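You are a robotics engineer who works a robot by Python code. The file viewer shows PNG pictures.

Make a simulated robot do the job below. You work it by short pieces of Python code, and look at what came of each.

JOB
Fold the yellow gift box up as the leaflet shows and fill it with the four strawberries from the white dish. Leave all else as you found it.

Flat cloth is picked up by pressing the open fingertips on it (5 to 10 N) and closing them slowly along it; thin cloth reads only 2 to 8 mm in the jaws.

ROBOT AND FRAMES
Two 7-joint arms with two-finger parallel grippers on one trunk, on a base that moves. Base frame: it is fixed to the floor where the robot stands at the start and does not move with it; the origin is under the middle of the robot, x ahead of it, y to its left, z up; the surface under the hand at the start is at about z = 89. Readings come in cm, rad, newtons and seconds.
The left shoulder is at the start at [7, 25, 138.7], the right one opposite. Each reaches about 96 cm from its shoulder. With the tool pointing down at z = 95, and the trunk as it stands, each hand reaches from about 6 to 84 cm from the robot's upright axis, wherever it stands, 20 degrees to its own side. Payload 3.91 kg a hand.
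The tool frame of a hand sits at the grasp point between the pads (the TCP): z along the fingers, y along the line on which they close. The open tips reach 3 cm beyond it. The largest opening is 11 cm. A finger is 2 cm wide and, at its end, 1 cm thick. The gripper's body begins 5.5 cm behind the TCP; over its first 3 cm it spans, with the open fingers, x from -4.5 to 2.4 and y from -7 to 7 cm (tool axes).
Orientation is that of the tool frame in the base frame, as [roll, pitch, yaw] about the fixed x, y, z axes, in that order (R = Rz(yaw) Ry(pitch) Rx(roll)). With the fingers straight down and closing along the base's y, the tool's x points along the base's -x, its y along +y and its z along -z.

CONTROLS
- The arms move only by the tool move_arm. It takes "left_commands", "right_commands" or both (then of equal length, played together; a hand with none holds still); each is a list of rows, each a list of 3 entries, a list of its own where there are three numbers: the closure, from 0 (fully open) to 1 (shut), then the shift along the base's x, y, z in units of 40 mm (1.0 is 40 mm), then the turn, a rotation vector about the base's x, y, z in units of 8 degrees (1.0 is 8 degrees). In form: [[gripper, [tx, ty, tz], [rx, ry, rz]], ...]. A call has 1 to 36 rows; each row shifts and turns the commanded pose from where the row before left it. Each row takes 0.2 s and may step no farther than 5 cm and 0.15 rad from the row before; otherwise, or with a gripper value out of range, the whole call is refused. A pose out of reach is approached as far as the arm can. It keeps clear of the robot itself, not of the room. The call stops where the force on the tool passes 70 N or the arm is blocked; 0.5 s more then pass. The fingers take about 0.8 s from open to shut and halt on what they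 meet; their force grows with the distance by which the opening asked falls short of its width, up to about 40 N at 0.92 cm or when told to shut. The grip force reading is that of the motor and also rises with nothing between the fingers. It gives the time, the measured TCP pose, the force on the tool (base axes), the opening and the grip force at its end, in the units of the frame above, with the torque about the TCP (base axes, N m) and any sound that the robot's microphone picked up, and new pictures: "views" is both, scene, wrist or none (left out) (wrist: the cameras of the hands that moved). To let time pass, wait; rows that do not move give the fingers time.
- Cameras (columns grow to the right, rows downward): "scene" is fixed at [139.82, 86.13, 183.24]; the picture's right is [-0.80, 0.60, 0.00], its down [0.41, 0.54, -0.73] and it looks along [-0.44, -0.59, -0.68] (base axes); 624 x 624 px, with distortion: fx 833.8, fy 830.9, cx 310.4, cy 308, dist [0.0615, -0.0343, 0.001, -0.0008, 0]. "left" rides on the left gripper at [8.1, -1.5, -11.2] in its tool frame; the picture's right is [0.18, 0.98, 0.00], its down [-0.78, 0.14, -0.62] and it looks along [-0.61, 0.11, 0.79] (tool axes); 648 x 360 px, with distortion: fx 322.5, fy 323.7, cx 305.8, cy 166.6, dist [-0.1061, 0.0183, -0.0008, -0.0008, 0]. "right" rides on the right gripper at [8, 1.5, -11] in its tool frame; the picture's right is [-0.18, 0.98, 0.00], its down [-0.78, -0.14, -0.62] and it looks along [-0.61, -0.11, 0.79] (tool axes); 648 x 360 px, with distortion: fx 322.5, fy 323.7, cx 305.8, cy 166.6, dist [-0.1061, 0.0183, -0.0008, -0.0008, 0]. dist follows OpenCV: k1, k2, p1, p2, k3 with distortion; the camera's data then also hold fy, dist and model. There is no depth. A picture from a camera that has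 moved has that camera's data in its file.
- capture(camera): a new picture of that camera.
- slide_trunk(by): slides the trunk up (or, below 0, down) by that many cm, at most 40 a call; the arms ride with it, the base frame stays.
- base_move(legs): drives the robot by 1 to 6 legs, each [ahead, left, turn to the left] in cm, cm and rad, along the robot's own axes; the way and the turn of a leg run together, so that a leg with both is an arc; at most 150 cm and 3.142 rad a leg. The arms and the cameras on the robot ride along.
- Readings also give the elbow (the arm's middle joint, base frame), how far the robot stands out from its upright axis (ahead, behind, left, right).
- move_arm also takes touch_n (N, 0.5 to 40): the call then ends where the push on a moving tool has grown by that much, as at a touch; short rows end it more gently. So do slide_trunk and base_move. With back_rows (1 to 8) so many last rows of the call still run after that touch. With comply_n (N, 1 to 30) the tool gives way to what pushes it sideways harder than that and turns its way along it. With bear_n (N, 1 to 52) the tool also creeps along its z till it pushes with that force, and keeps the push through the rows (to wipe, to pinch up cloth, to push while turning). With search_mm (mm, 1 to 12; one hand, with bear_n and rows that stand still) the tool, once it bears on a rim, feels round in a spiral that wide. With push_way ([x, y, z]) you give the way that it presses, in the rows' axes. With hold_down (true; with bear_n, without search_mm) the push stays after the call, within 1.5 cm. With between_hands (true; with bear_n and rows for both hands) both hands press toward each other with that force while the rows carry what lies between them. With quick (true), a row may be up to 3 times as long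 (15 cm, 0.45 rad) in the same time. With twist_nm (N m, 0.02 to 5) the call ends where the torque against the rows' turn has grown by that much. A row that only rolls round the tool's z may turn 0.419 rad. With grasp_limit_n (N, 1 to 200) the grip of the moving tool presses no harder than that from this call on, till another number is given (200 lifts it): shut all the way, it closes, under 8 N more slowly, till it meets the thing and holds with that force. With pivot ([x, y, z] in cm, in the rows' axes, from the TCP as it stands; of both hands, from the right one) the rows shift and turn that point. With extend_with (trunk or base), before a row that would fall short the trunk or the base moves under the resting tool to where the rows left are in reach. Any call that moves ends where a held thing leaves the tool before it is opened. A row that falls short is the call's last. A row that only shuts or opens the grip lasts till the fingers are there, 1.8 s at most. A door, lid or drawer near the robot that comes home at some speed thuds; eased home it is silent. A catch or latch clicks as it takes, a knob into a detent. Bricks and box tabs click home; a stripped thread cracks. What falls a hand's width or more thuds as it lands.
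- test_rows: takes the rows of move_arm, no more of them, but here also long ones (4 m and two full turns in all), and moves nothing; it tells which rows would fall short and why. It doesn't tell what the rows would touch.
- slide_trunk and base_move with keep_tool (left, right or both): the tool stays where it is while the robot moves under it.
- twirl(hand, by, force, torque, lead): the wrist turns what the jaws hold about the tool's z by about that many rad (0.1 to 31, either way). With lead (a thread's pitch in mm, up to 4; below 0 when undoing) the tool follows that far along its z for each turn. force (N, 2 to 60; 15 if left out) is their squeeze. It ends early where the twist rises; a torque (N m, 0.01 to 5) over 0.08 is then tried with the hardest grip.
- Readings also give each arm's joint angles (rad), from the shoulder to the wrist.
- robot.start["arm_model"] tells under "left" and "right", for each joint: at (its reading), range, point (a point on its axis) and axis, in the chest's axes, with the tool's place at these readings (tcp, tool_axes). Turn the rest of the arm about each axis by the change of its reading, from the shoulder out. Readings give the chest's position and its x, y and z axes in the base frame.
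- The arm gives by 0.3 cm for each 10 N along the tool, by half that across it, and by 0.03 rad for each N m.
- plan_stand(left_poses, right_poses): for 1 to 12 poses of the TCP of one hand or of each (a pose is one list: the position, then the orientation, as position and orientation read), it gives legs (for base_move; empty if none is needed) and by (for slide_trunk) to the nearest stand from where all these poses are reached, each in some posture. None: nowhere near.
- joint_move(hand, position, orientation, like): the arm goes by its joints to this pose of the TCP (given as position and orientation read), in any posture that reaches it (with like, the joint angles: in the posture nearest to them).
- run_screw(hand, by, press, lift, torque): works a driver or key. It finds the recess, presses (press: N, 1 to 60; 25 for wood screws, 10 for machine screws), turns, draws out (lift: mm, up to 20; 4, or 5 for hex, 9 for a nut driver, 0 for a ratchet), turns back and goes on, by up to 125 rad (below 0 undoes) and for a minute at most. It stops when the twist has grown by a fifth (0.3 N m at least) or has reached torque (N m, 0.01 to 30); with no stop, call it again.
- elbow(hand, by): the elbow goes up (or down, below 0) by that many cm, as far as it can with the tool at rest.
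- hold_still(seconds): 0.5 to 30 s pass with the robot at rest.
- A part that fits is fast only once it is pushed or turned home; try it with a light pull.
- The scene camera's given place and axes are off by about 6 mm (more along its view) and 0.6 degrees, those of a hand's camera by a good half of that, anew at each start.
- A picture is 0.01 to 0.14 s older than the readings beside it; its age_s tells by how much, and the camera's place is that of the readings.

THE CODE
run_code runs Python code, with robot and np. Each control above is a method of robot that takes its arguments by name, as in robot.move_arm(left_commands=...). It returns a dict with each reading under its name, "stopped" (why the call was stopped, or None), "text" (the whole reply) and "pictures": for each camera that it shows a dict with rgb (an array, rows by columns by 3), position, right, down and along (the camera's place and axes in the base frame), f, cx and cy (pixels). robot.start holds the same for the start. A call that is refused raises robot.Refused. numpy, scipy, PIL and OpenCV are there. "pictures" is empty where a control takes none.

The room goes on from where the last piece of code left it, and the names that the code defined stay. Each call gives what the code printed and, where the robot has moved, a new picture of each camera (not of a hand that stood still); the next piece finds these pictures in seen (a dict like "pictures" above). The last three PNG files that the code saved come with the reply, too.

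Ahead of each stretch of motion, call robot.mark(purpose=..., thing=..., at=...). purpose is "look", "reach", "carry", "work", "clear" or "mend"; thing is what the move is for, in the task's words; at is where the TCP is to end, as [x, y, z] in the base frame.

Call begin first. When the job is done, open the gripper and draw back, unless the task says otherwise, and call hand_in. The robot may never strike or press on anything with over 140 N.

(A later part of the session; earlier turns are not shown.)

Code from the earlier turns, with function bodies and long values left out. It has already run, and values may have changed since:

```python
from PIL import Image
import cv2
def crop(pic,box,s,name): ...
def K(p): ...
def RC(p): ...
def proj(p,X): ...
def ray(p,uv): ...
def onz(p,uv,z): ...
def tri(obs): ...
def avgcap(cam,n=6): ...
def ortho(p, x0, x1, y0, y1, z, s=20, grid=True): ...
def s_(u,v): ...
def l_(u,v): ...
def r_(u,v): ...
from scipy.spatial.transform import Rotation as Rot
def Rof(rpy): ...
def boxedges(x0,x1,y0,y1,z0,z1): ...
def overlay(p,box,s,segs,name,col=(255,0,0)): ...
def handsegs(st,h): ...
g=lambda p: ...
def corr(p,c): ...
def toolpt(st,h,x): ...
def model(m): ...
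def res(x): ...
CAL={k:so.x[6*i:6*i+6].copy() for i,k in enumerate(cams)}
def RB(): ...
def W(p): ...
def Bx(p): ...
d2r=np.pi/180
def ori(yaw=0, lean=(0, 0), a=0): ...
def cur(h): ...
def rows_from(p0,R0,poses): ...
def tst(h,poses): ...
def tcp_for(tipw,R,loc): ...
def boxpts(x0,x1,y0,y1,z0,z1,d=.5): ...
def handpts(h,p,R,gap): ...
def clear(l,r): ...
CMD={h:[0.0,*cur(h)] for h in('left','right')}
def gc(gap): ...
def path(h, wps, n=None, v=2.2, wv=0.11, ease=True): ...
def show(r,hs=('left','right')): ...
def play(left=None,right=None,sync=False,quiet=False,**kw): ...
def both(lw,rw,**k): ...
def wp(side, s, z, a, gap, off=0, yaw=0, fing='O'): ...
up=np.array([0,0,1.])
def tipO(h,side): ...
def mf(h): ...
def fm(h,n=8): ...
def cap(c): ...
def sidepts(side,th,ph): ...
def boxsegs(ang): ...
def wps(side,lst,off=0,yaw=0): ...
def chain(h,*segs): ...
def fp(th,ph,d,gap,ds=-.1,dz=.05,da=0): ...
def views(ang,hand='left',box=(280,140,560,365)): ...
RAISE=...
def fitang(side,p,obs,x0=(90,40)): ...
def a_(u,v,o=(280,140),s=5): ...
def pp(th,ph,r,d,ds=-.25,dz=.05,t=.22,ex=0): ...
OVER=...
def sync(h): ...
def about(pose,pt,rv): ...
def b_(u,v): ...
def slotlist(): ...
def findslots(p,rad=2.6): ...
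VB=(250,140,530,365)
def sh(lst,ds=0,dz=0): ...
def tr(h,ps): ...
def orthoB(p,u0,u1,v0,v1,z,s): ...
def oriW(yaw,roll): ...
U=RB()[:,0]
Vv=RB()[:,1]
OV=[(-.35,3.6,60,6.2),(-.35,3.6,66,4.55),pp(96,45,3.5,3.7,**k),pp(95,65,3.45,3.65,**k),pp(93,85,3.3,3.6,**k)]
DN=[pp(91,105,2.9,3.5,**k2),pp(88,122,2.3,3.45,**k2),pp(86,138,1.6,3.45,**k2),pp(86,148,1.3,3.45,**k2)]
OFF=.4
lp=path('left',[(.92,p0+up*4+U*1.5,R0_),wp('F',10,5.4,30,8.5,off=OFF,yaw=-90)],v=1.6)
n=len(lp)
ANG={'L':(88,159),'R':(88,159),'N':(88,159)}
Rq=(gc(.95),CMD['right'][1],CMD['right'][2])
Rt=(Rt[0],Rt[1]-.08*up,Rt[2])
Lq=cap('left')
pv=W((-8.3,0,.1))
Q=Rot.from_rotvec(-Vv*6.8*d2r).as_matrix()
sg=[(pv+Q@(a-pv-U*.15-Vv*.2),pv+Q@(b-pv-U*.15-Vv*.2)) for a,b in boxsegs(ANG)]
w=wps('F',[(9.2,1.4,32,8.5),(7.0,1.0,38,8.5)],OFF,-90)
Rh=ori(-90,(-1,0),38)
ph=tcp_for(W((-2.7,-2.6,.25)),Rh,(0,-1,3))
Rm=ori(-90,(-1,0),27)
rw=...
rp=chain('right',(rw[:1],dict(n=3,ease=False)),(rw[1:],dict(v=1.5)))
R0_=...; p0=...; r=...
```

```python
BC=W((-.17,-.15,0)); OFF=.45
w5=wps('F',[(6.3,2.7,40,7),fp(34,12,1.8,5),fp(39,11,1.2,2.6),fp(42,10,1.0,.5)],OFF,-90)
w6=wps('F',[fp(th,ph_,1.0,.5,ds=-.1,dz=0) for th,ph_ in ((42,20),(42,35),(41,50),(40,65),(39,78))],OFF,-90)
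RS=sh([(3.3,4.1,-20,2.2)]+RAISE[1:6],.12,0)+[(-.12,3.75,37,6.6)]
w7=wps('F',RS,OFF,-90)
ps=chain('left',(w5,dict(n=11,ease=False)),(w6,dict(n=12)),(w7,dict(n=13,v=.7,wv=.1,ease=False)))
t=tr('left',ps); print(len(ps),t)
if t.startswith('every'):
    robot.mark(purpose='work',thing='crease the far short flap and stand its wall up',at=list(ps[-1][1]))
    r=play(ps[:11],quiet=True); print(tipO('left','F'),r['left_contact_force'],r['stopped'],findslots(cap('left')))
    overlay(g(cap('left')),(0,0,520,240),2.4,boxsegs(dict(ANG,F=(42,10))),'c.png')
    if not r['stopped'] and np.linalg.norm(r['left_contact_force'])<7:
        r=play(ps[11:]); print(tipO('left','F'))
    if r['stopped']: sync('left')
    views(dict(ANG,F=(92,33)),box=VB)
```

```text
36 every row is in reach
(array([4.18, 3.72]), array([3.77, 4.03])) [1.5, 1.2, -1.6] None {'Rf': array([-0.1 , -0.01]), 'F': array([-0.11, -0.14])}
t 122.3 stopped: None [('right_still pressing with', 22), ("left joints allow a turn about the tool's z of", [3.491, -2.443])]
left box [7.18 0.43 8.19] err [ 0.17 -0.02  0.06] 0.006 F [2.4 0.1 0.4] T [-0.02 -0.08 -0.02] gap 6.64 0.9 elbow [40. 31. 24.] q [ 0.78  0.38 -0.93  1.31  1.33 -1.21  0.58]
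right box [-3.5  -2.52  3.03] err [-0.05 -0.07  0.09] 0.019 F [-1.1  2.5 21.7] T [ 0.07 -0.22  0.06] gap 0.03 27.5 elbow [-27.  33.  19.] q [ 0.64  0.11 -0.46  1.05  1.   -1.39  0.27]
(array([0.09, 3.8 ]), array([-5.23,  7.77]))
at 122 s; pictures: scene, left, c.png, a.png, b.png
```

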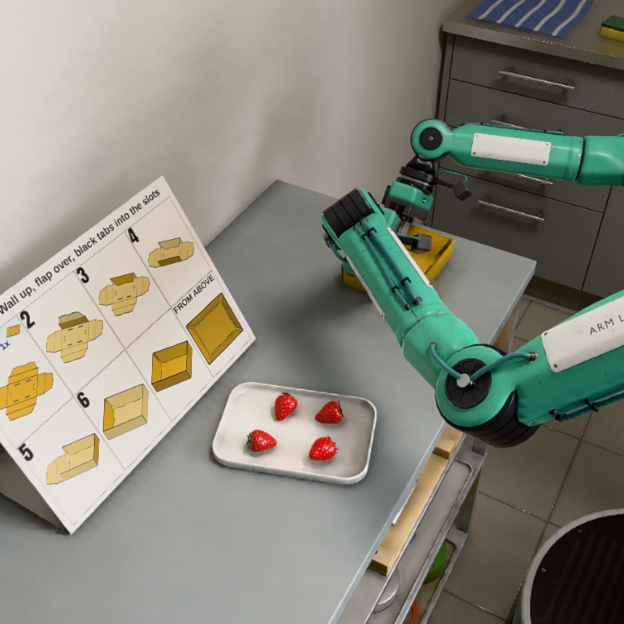

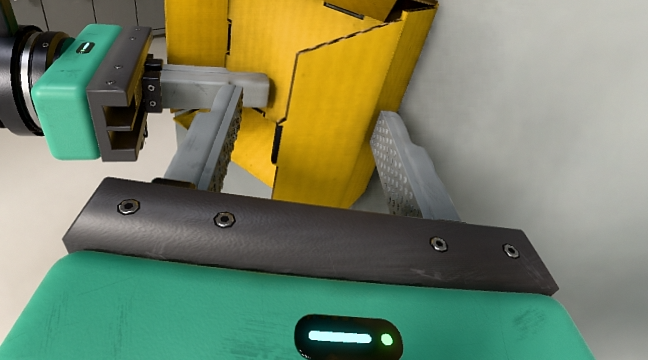

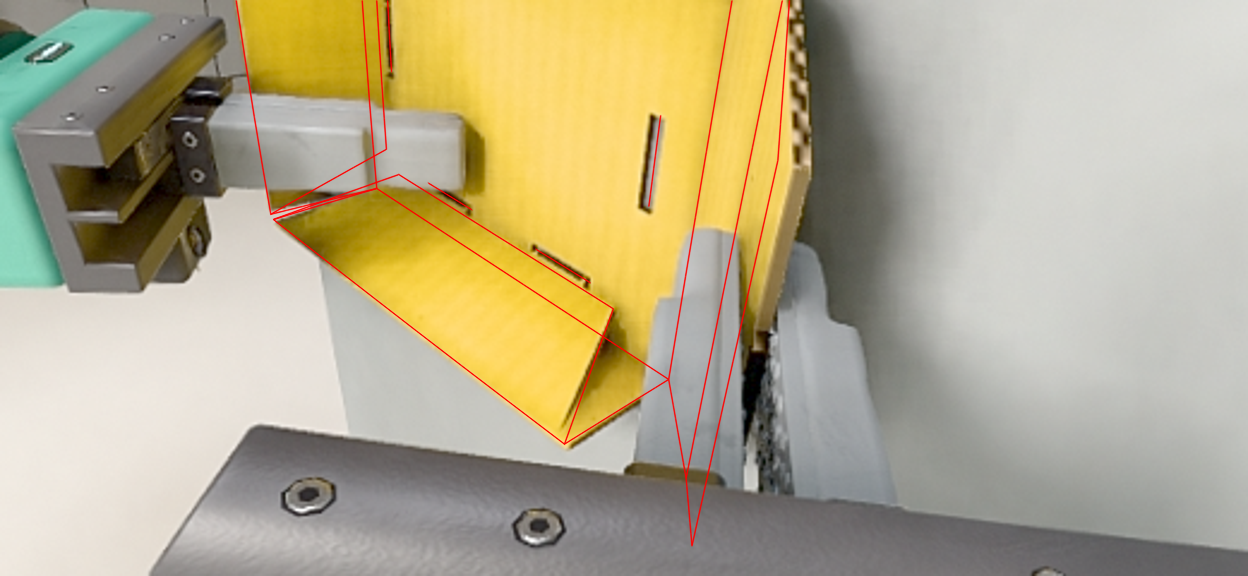

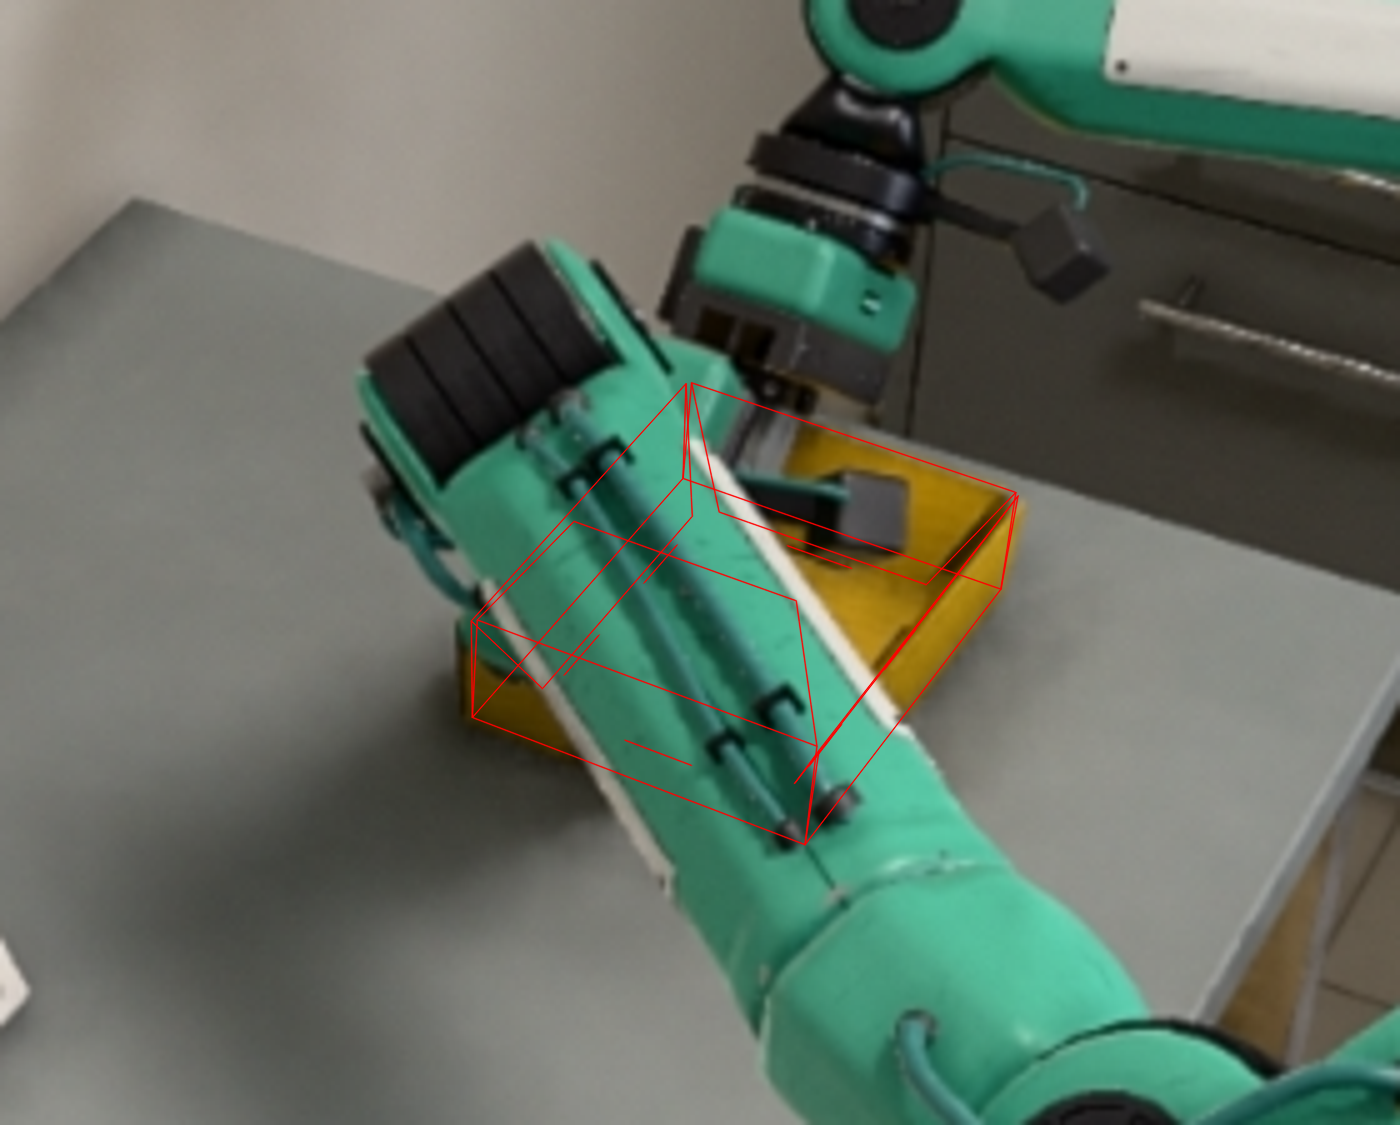

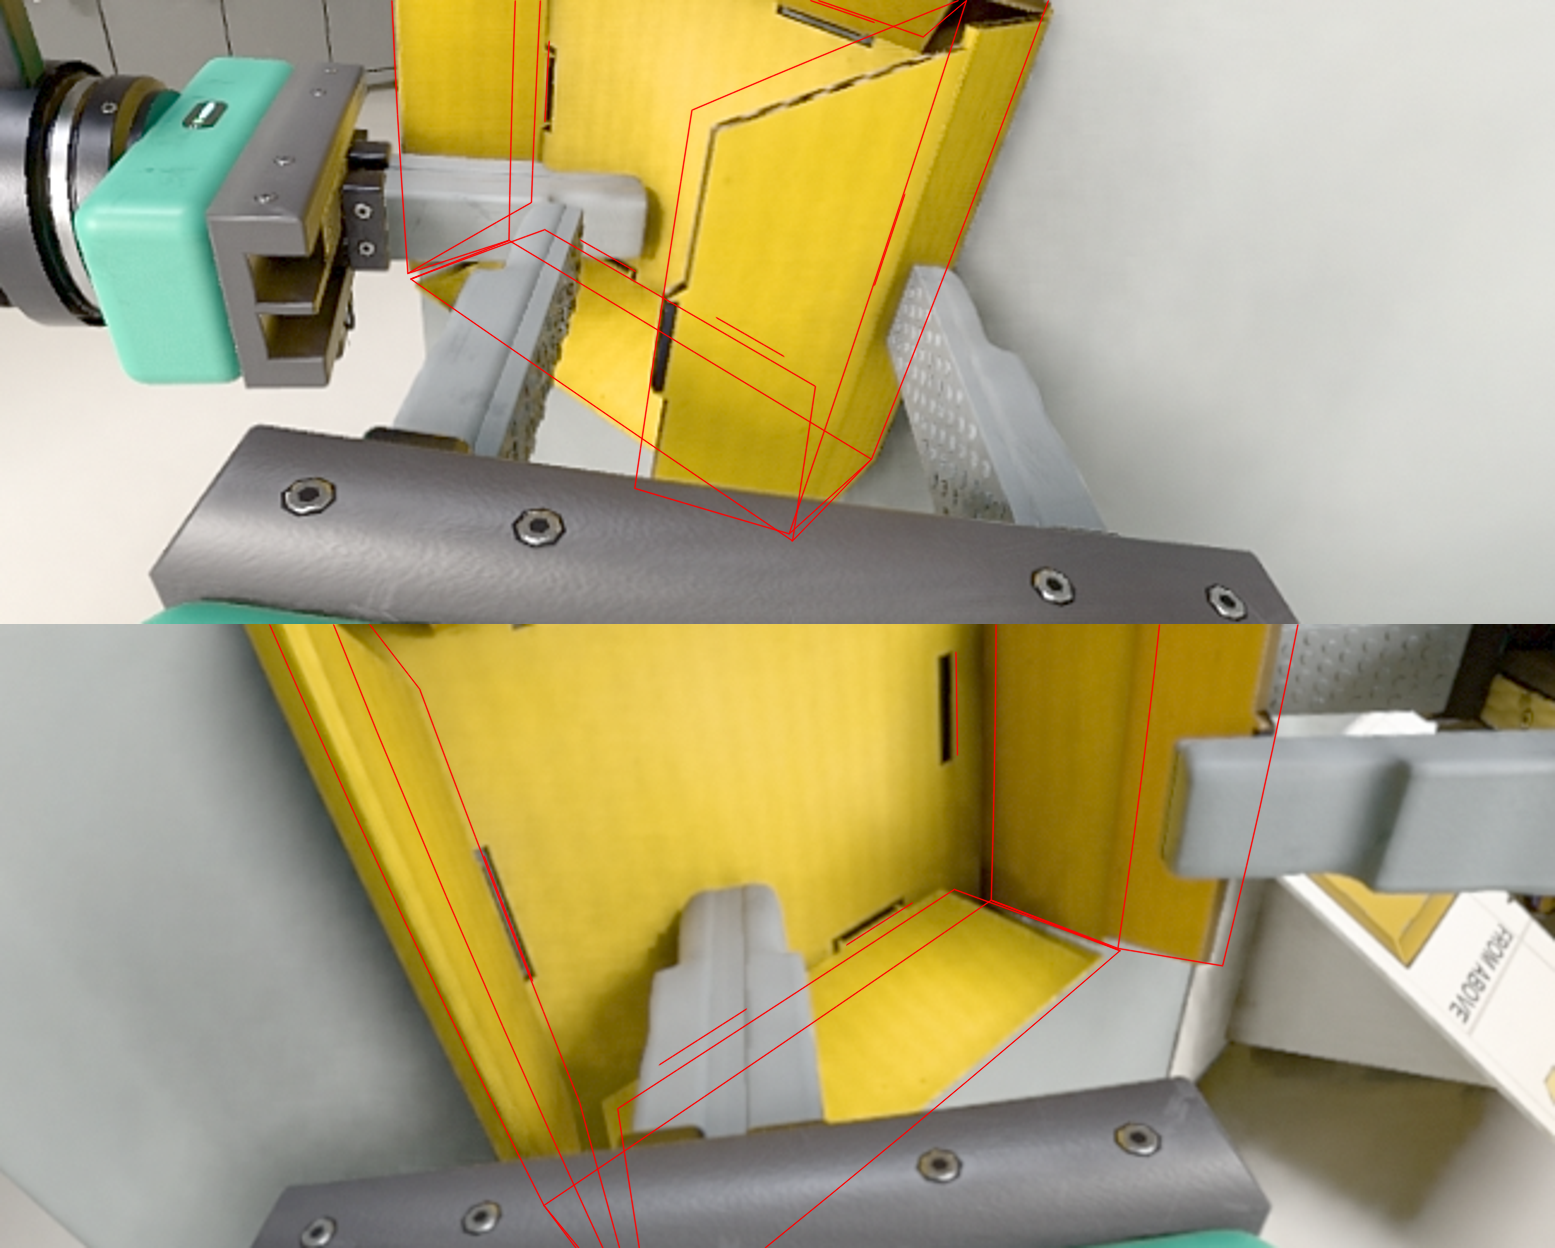

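```python
w8=wps('F',sh(OV,-.04,.1),OFF,-90); w9=wps('F',sh(DN,-.03,.1),OFF,-90)
ps=chain('left',(w8[:1],dict(n=4,ease=False)),(w8[1:2],dict(n=3,ease=False)),(w8[2:5],dict(n=8,ease=False)),(w9,dict(n=10,ease=False)))
t=tr('left',ps); print(t)
if t.startswith('every'):
    robot.mark(purpose='work',thing='fold the far short flap over into the box',at=list(ps[-1][1]))
    r=play(ps[:15],quiet=True); F=RB().T@r['left_contact_force']; print(tipO('left','F'),F,r['stopped'])
    overlay(g(cap('left')),(100,0,500,260),3,boxsegs(dict(ANG,F=(94,80))),'c.png')
    if 1.0<F[2]<10 and not r['stopped']:
        r=play(ps[15:]); print(tipO('left','F')); F=RB().T@r['left_contact_force']
        if .8<F[2]<7 and not r['stopped']:
            w10=wps('F',[(.32,1.45,4,1.6),(.17,1.45,2.5,1.25)],OFF,-90)
            robot.mark(purpose='work',thing='press the black tab of the far short flap into the slot',at=list(w10[-1][1]))
            ps=chain('left',(w10[:1],dict(n=3,ease=False)),(w10[1:],dict(n=2,ease=False)))
            r=play(ps+[ps[-1]]*2,grasp_limit_n=8); print(tipO('left','F'))
    if r['stopped']: sync('left')
    views(dict(ANG,F=(88,159)),box=VB)
```

```text
every row is in reach
(array([-0.04,  3.63]), array([-3.8 ,  4.92])) [-0.518 -0.226  3.5  ] None
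t 128.2 stopped: None [('right_still pressing with', 22), ("left joints allow a turn about the tool's z of", [3.84, -2.618])]
left box [7.61 0.43 4.8 ] err [ 0.03 -0.02  0.18] 0.006 F [0.9 0.2 2.8] T [ 0.04  0.01 -0.04] gap 2.08 1.1 elbow [37. 27. 27.] q [ 0.91  0.29 -1.16  1.23  1.02 -1.41  0.82]
right box [-3.5  -2.52  3.03] err [-0.05 -0.07  0.09] 0.022 F [-0.5  1.4 21.2] T [ 0.03 -0.23 -0.01] gap 0.03 27.4 elbow [-27.  33.  19.] q [ 0.64  0.11 -0.46  1.05  1.   -1.39  0.27]
(array([0.23, 1.68]), array([-1.83,  1.99]))
t 129.7 stopped: None [('left_mean force', [-2.59, 0.41, 0.55]), ('right_mean force', [-0.47, 1.06, 20.68]), ('right_still pressing with', 22), ("left joints allow a turn about the tool's z of", [3.84, -2.618]), ('heard', 'click')]
left box [7.71 0.37 4.54] err [ 0.07 -0.08  0.07] 0.008 F [-2.2  1.1 -0.2] T [-0.07  0.31 -0.02] gap 1.42 10.4 elbow [35. 26. 27.] q [ 0.94  0.26 -1.2   1.22  0.97 -1.46  0.85]
right box [-3.51 -2.53  3.03] err [-0.05 -0.08  0.09] 0.024 F [ 0.5  1.1 21.9] T [ 0.02 -0.29  0.03] gap 0.03 27.7 elbow [-27.  33.  19.] q [ 0.64  0.11 -0.46  1.05  1.   -1.39  0.27]
(array([0.3 , 1.51]), array([-1.12,  1.58]))
at 130 s; pictures: scene, left, c.png, a.png, b.png
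```

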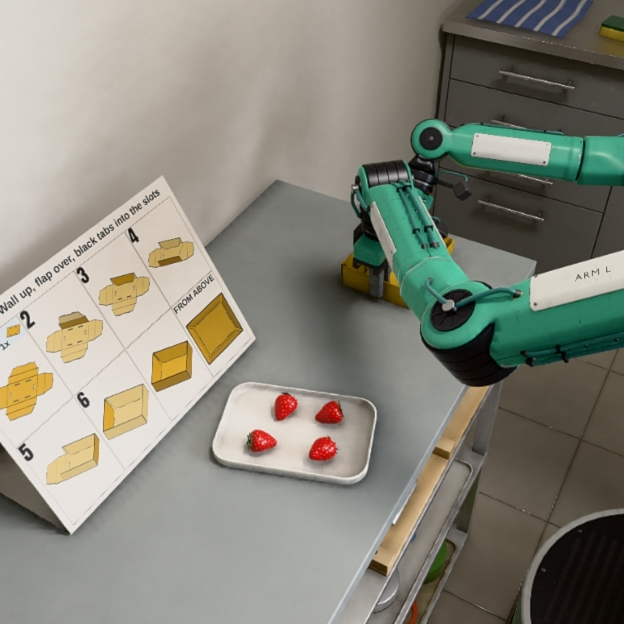

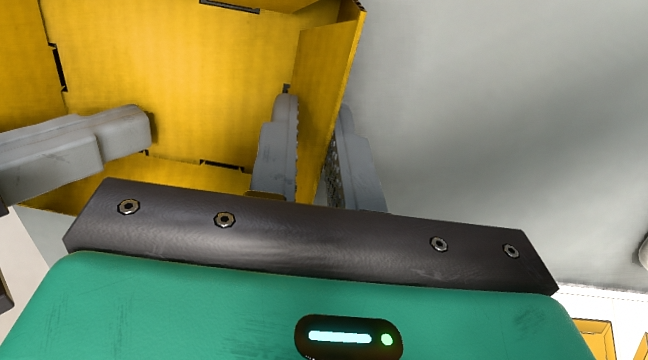

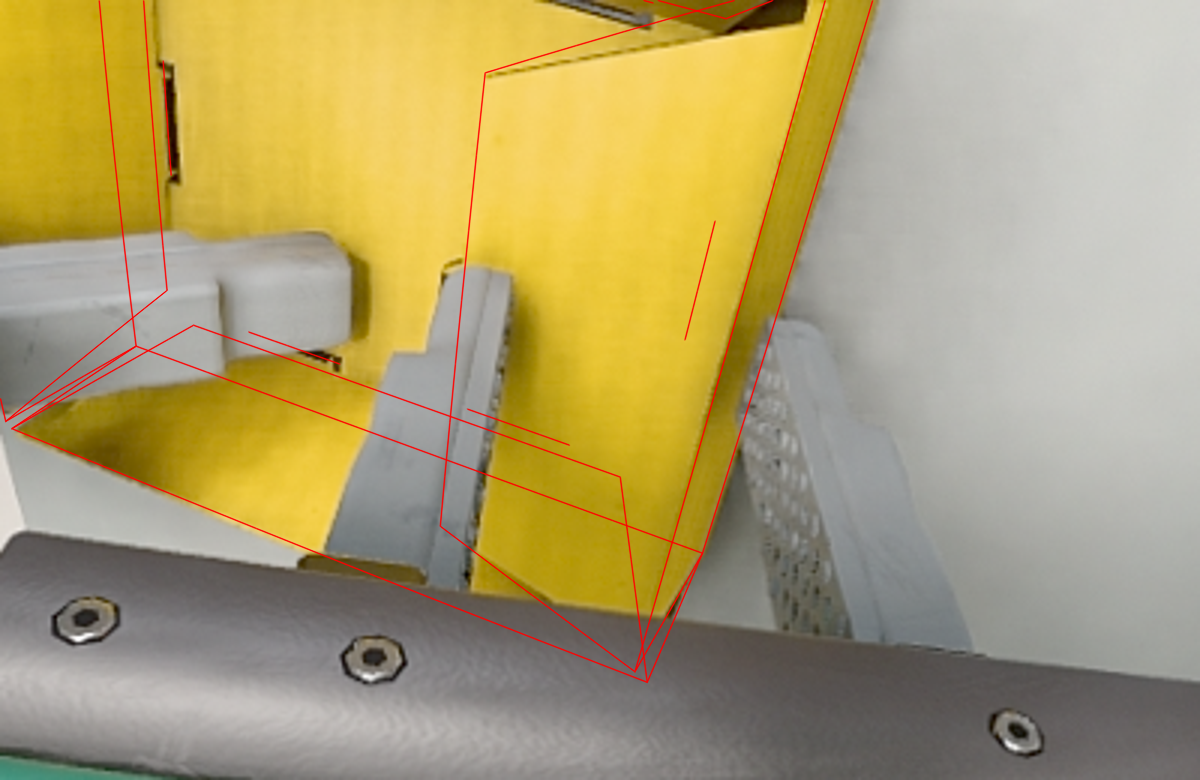

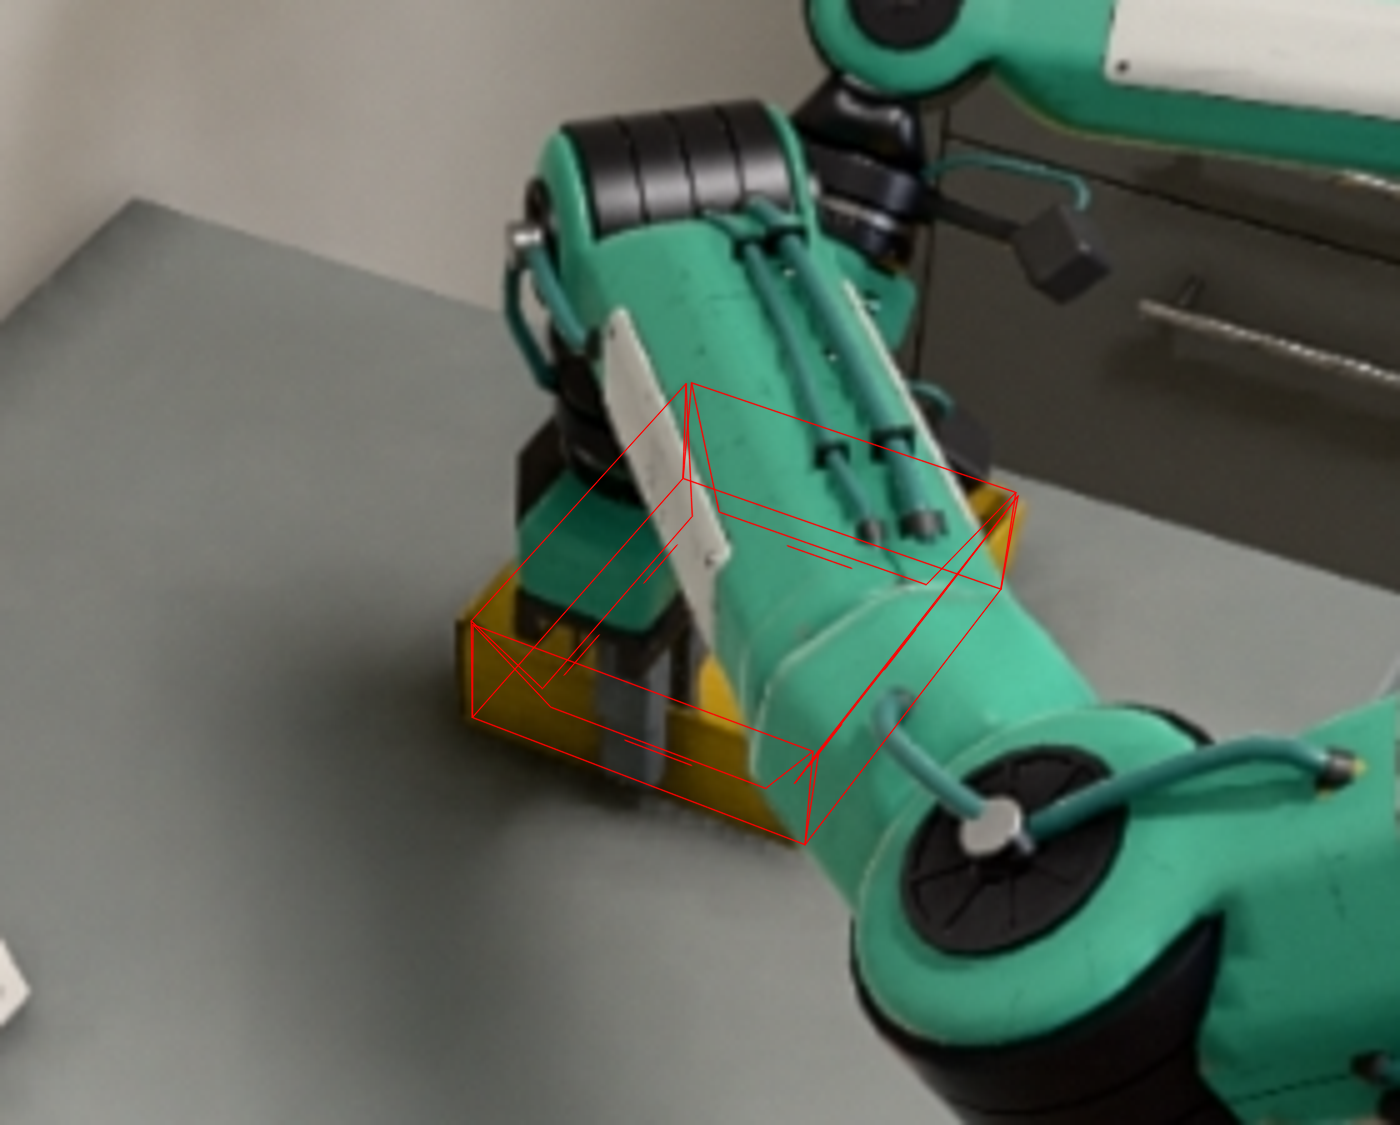

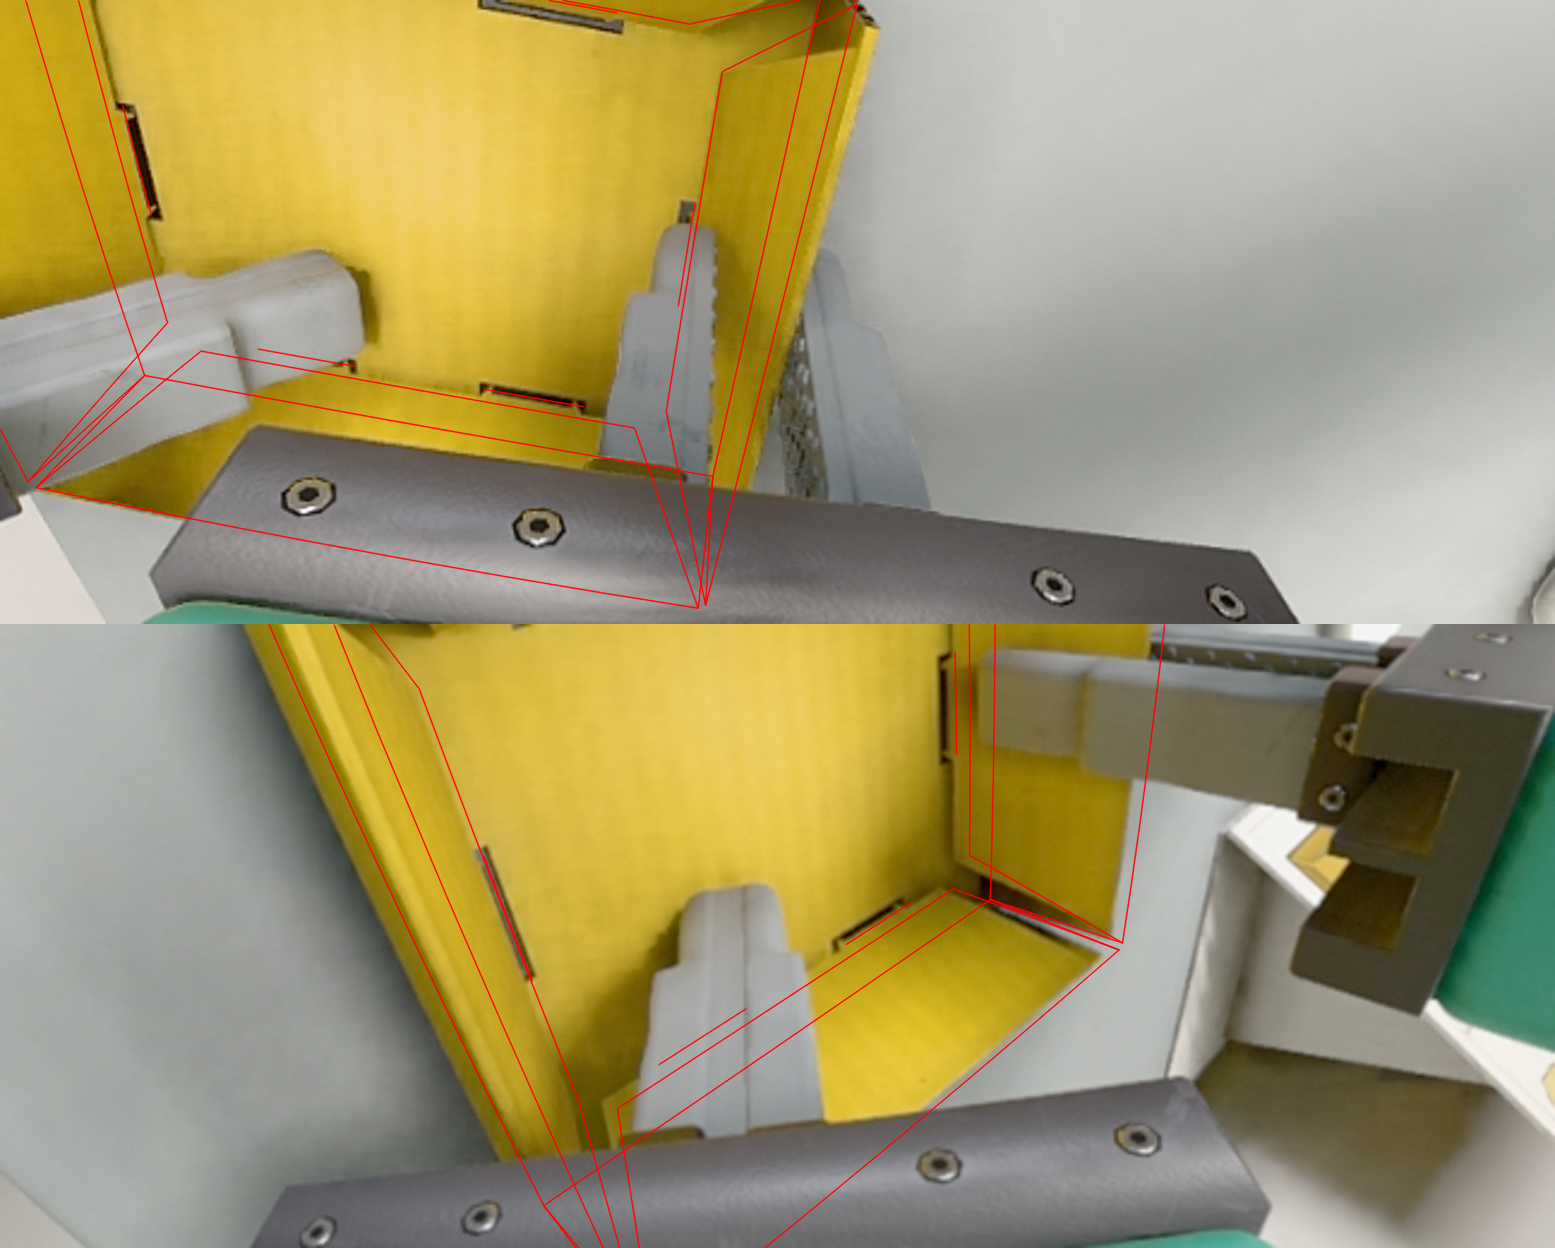

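```python
def orthoS(p,u0,u1,v0,v1,z,s,step=2):
    # as seen from the robot: up=-v, left=+u
    us=np.arange(u1,u0,-1/s); vs=np.arange(v0,v1,1/s); Vw,Uu=np.meshgrid(vs,us,indexing='ij')
    uv=proj(p,np.stack([Uu,Vw,np.full_like(Uu,z)],-1)@RB().T+BC).astype(np.float32)
    im=cv2.remap(p['rgb'],uv[...,0],uv[...,1],cv2.INTER_CUBIC); raw=im.copy()
    for u in range(int(u0),int(u1)+1,step):
        cv2.putText(im,str(u),(int((u1-u)*s)-8,12),0,.45,(0,0,255),1)
        for v in range(int(v0),int(v1)+1,step): cv2.drawMarker(im,(int((u1-u)*s),int((v-v0)*s)),(0,0,255),0,6,1)
    for v in range(int(v0),int(v1)+1,step): cv2.putText(im,str(v),(2,int((v-v0)*s)+4),0,.45,(0,0,255),1)
    return im
def redblobs(p,amin=150):
    a=p['rgb'].astype(float); m=((a[...,0]>1.9*a[...,1]+8)&(a[...,0]>1.7*a[...,2]+8)).astype(np.uint8)
    m=cv2.morphologyEx(m,cv2.MORPH_CLOSE,np.ones((3,3),np.uint8))
    cs,_=cv2.findContours(m,cv2.RETR_EXTERNAL,cv2.CHAIN_APPROX_NONE); out=[]
    for c in cs:
        if cv2.contourArea(c)>amin:
            h=cv2.convexHull(c); M=cv2.moments(h); out.append((np.array([M['m10'],M['m01']])/M['m00'],h[:,0].astype(float)))
    return out
S2=corr(avgcap('scene'),CAL['scene'])
SB=redblobs(S2)
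for c,h in SB: print(c.round(1),Bx(onz(S2,c,91.1)[0]).round(2),cv2.minAreaRect(h.astype(np.float32))[1],np.linalg.norm(onz(S2,c,91.1)[0]-S2['position'])/833)
Image.fromarray(orthoS(S2,28,54,-10,18,2.2,36)).save('a.png')
crop(S2,(200,370,390,495),7,'b.png');
```

```text
[322.6 449.2] [42.36  9.56  2.2 ] (22.62741470336914, 26.870054244995117) 0.14144499534621968
[261.5 441. ] [45.53  1.46  2.2 ] (23.72526741027832, 21.23162078857422) 0.14281193382142734
[329.7 413.2] [36.22  7.12  2.2 ] (21.21320343017578, 25.45584487915039) 0.1463992938545871
[284.5 406. ] [38.43  0.77  2.2 ] (25.0, 21.0) 0.1475541985960698
at 130 s; pictures: a.png, b.png
```

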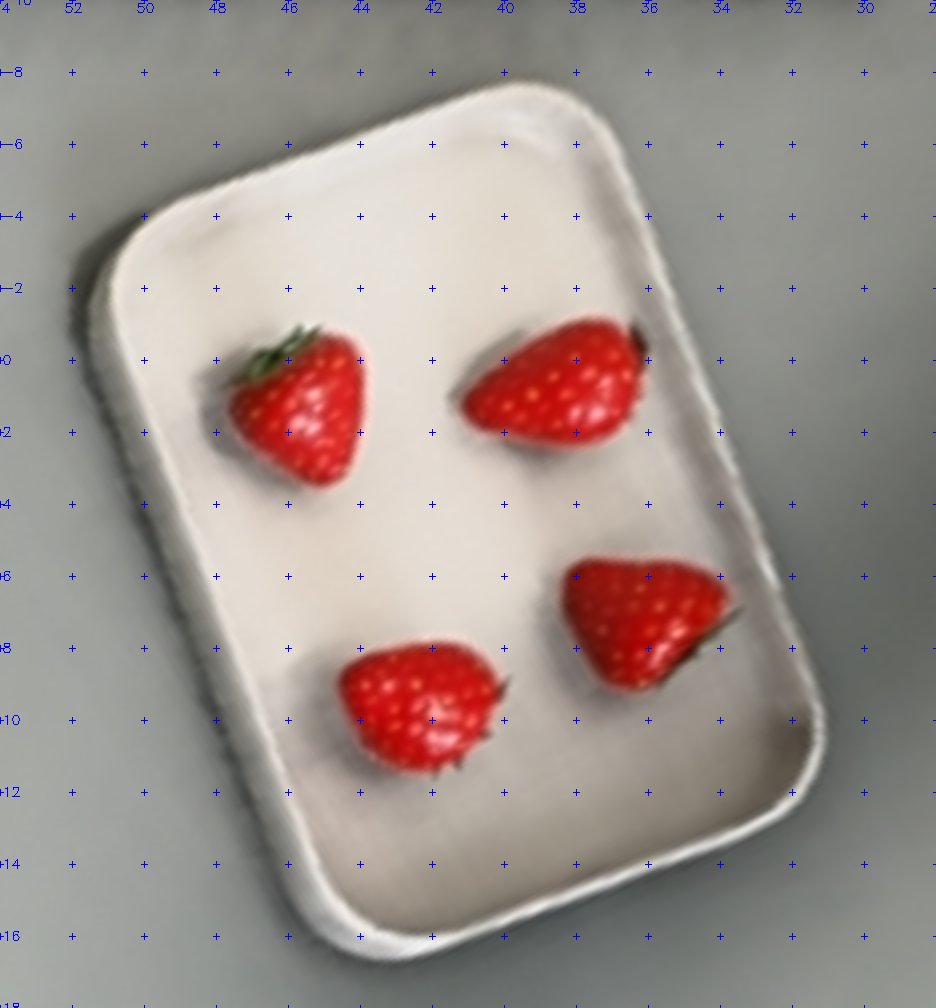

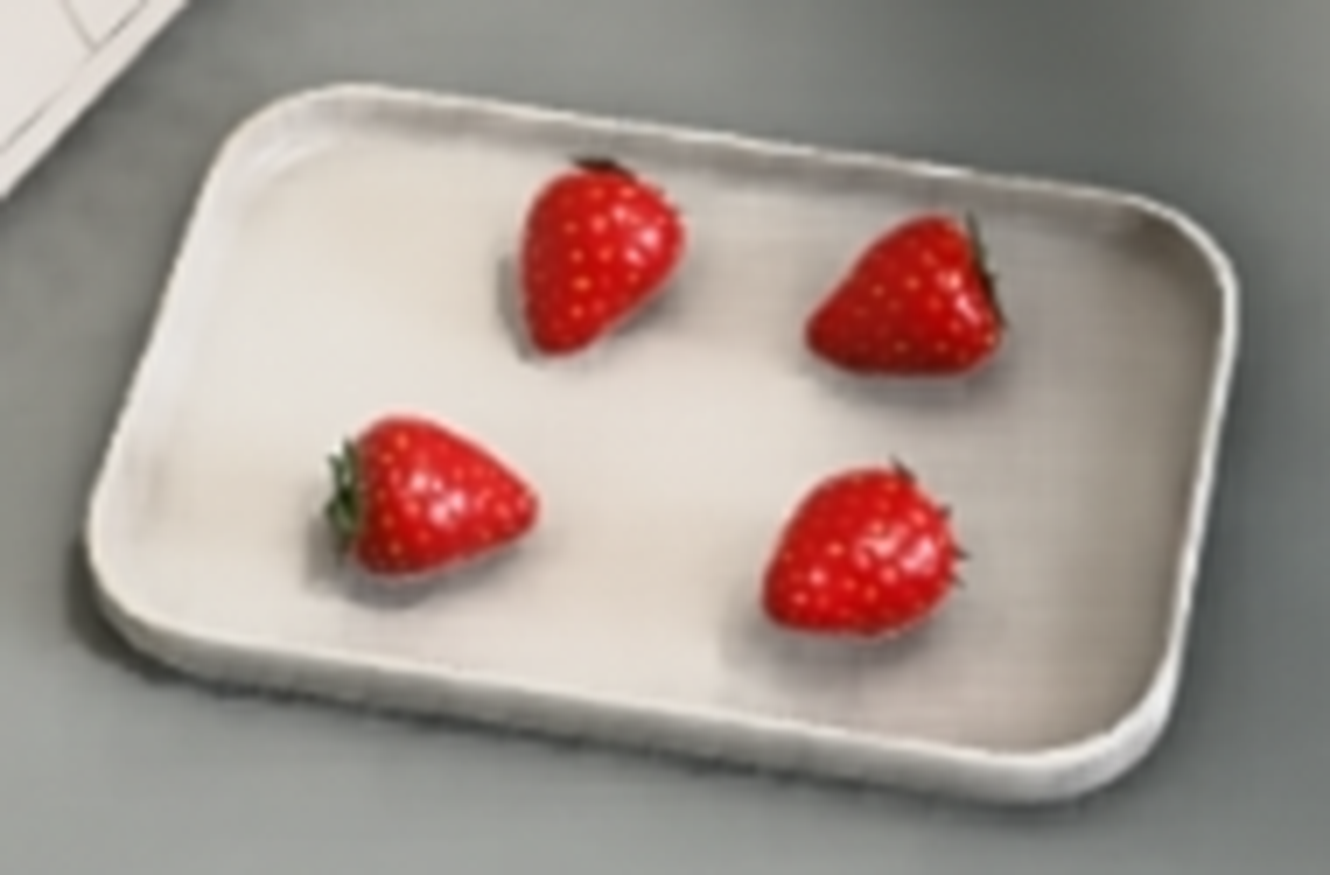

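```python
sync('right'); g0,p0,R0_=CMD['left']; g1,p1,R1=CMD['right']
hov=(gc(6),W((36.0,7.4,12.5)),ori(-50))
lp=chain('left',([(gc(3.2),p0+up*.7,R0_)],dict(n=3,ease=False)),([(gc(3.6),p0+up*4.6+U*.3,R0_),(gc(4.5),W((12,1.4,12.5)),ori(-84)),hov],dict(v=2.8)))
rp=[tuple(CMD['right'])]*4+path('right',[(1,p1+up*7-U*3,R1),(.5,W((-16,0,15)),ori(-90,(-1,0),34)),(0,W((-24,1,17)),ori(-90,(-1,0),30))],n=len(lp)-4)
robot.mark(purpose='reach',thing='first strawberry in the white dish',at=list(hov[1]))
print(len(lp),tr('left',lp),tr('right',rp))
r=play(lp,rp); sync('right')
Lq=corr(avgcap('left',4),CAL['left']); LB=redblobs(Lq,300)
for c,h in LB:
    o=min([tri([(S2,c2),(Lq,c)]) for c2,_ in SB],key=lambda o:np.abs(o[1]).sum()+abs(o[0][2]-91)*10); print(c.round(),Bx(o[0]).round(2),o[1])
Image.fromarray(orthoS(Lq,28,54,-10,18,2.2,36)).save('a.png')
crop(g(cap('right')),(200,0,520,200),4,'b.png');
```

```text
17 every row is in reach every row is in reach
t 134.2 stopped: None [("left joints allow a turn about the tool's z of", [4.363, -1.92]), ("right joints allow a turn about the tool's z of", [2.793, -3.491])]
left box [36.11  7.28 12.51] err [ 0.11 -0.12  0.01] 0.005 F [0.6 0.4 0. ] T [0.   0.01 0.01] gap 5.96 0.1 elbow [57. 38. 32.] q [ 0.8   0.89 -0.97  1.69  1.11 -1.58  1.35]
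right box [-23.97   1.12  16.05] err [ 0.03  0.12 -0.95] 0.02 F [0.5 0.4 0.5] T [-0.01  0.02  0.02] gap 11.02 0.1 elbow [-41.  36.  21.] q [ 0.61  0.47 -0.32  1.47  1.11 -1.76  0.4 ]
[320. 179.] [45.21  1.34  1.65] [array([0.7, 0.6]), array([-1. ,  1.1])]
[260. 129.] [38.14  0.78  1.68] [array([1.2, 1.1]), array([-2.1,  2.1])]
[386. 105.] [42.36  9.74  2.22] [array([1.1, 0.5]), array([-1.5,  1.8])]
[302.  58.] [35.88  7.09  1.74] [array([0.9, 0.4]), array([-1.4,  1.8])]
at 134 s; pictures: scene, right, left, a.png, b.png
```

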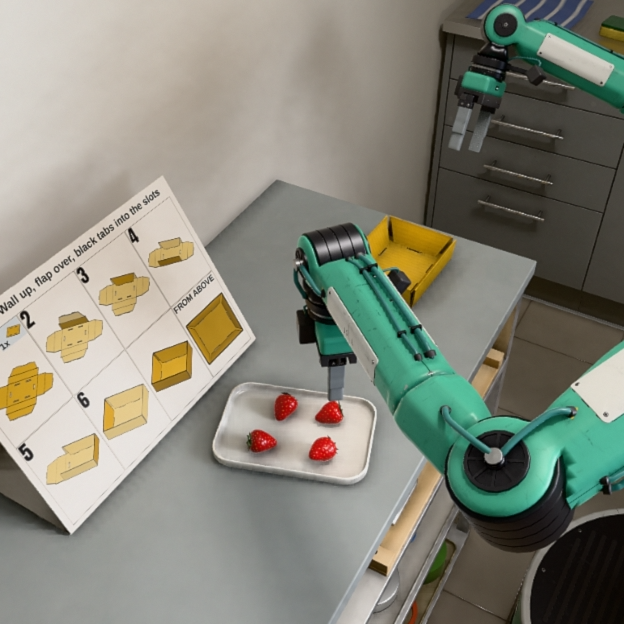

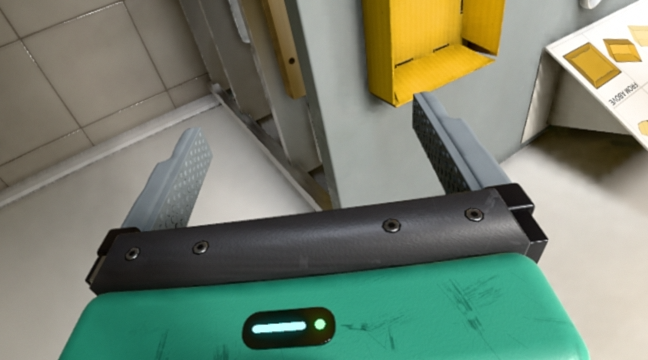

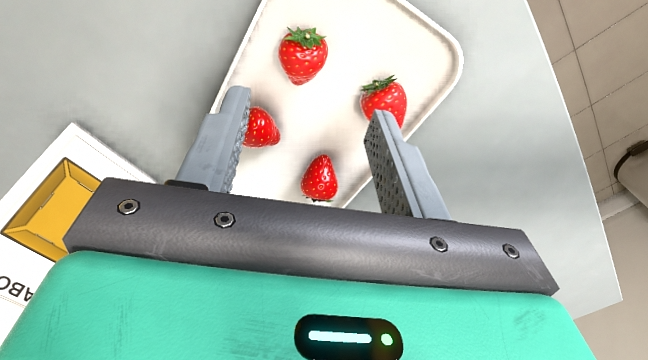

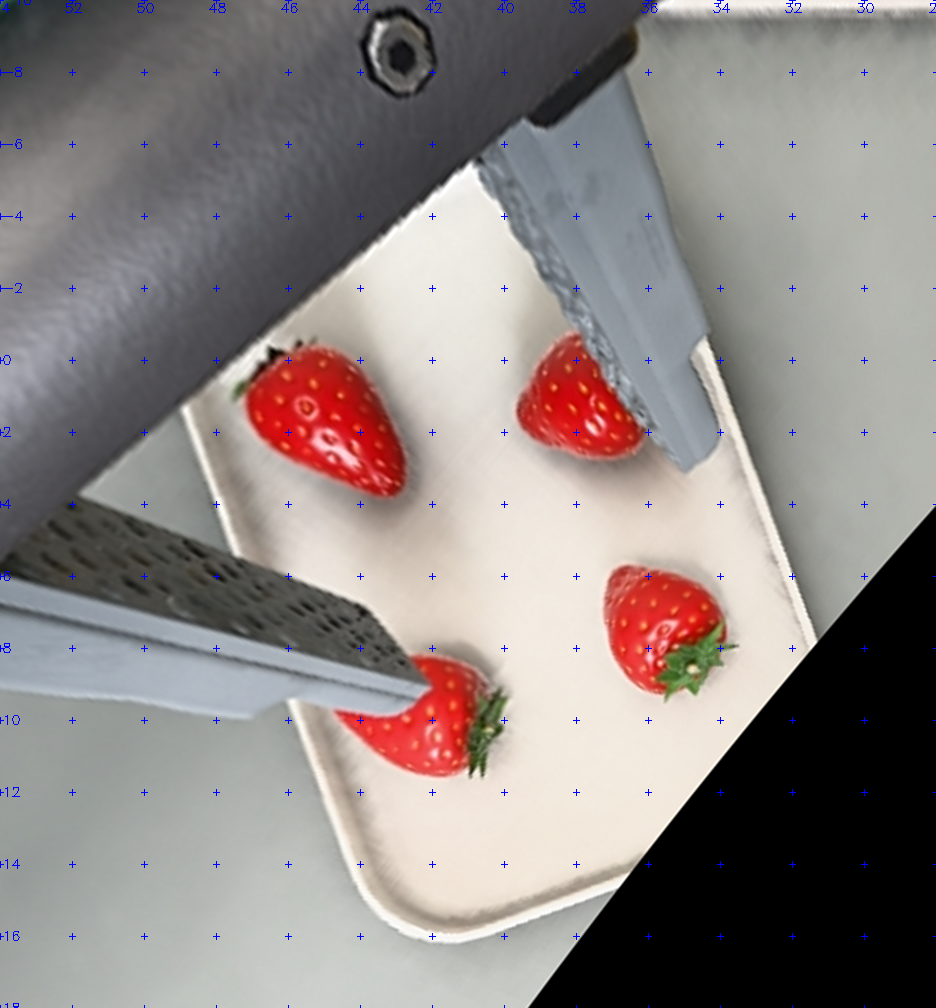

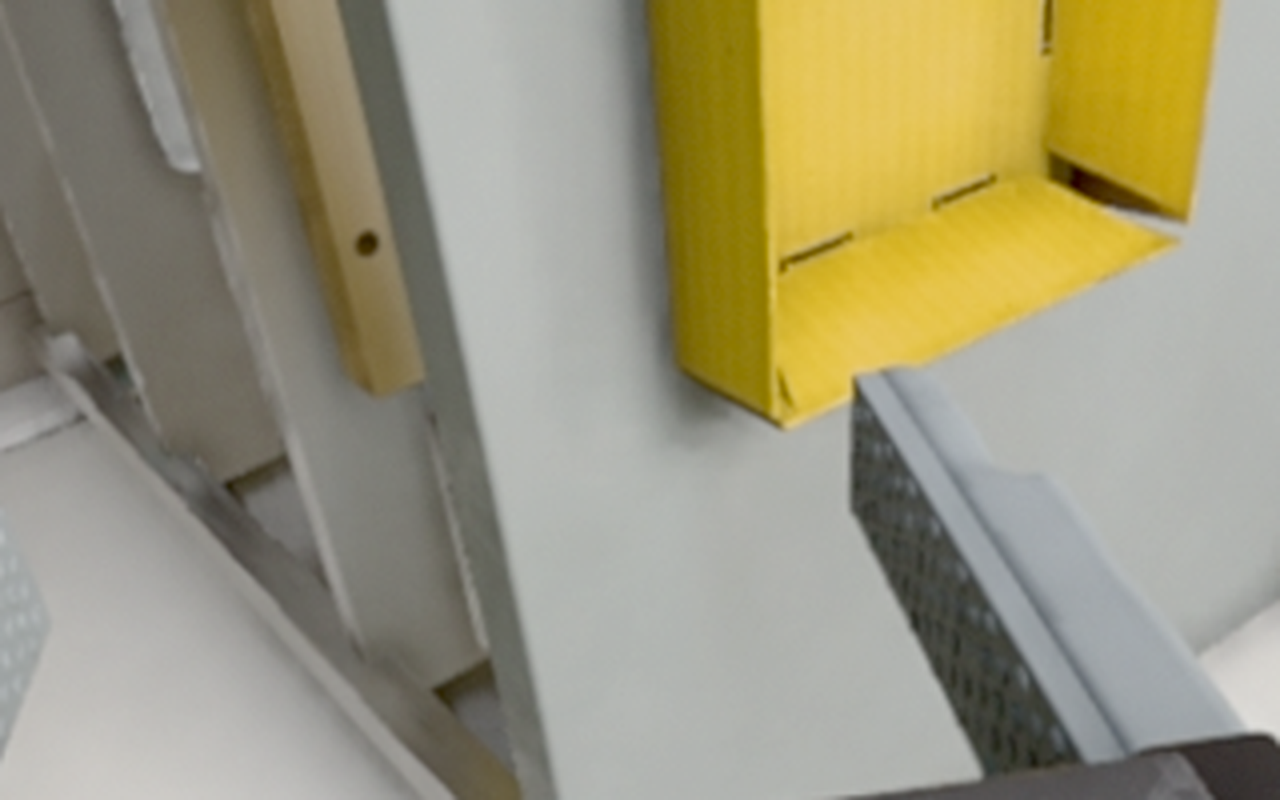

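```python
def across(p,guess,yaw,zc=1.9):
    # middle and width of the berry along the closing line, from its outline
    uv=proj(p,W((*guess,zc))); c,h=min(redblobs(p,150),key=lambda b:np.linalg.norm(b[0]-uv))
    y=ori(yaw)[:,1]; d=ray(p,h); an=np.arctan2(d@y,-d[:,2]); m=(an.max()+an.min())/2; H=p['position'][2]-BC[2]-zc
    return round((p['position']-W((*guess,zc)))@y+H*np.tan(m),2),round(2*H/np.cos(m)*np.sin((an.max()-an.min())/2),2)
print('A',across(Lq,(35.75,7.45),-46),'D',[across(Lq,(45.3,1.4),y) for y in(-49,-30,-22,-15)])
sync('left')
def pose(u,v,z,yaw,gap): return (gc(gap),W((u,v,z)),ori(yaw))
dy,wd=across(Lq,(35.75,7.45),-46); gA=np.array([35.75,7.45])+dy*np.array([np.sin(46*d2r),np.cos(46*d2r)])
e=pose(*gA,4.0,-46,4.3)
robot.mark(purpose='reach',thing='first strawberry in the white dish',at=list(e[1]))
r=play(path('left',[pose(*gA,8,-46,4.3),e],v=1.4))
crop(cap('left'),(150,0,480,220),4,'a.png')
print(across(cap('left'),Bx(cur('left')[0])[:2],-46))
if np.linalg.norm(r['left_contact_force'])<2.5:
    r=play([(1,e[1],e[2])],grasp_limit_n=3)
crop(cap('left'),(150,0,480,220),4,'b.png');
```

```text
A (np.float64(-0.09), np.float64(3.18)) D [(np.float64(-0.0), np.float64(3.17)), (np.float64(-0.14), np.float64(3.16)), (np.float64(-0.11), np.float64(3.17)), (np.float64(0.01), np.float64(3.36))]
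t 136.2 stopped: None [("left joints allow a turn about the tool's z of", [4.538, -2.618])]
left box [35.63  7.44  3.96] err [-0.05  0.06 -0.04] 0.004 F [-0.9  0.   0.4] T [-0.04 -0.02  0.01] gap 4.43 0.0 elbow [55. 39. 29.] q [ 0.7   0.83 -1.    1.57  1.02 -1.44  1.38]
right box [-23.97   1.11  16.04] err [-0.   -0.01 -0.01] 0.0 F [-0.2 -0.1 -0.6] T [-0.02 -0.02  0.01] gap 11.02 0.1 elbow [-41.  36.  21.] q [ 0.61  0.47 -0.32  1.47  1.11 -1.76  0.4 ]
(np.float64(-0.02), np.float64(3.26))
t 137.7 stopped: None [('left_mean force', [0.13, 0.12, 0.07]), ('right_mean force', [-0.15, -0.02, -0.02]), ("left joints allow a turn about the tool's z of", [4.538, -2.618])]
left box [35.68  7.46  3.95] err [-0.01  0.07 -0.05] 0.004 F [0.1 0.4 0. ] T [-0.    0.02 -0.01] gap 3.06 8.0 elbow [55. 39. 29.] q [ 0.7   0.83 -1.    1.56  1.02 -1.44  1.37]
right box [-23.97   1.11  16.04] err [-0.   -0.01 -0.01] 0.0 F [-0.4  0.3  0. ] T [ 0.01  0.03 -0.02] gap 11.02 0.0 elbow [-41.  36.  21.] q [ 0.61  0.47 -0.32  1.47  1.11 -1.76  0.4 ]
at 138 s; pictures: scene, left, a.png, b.png
```

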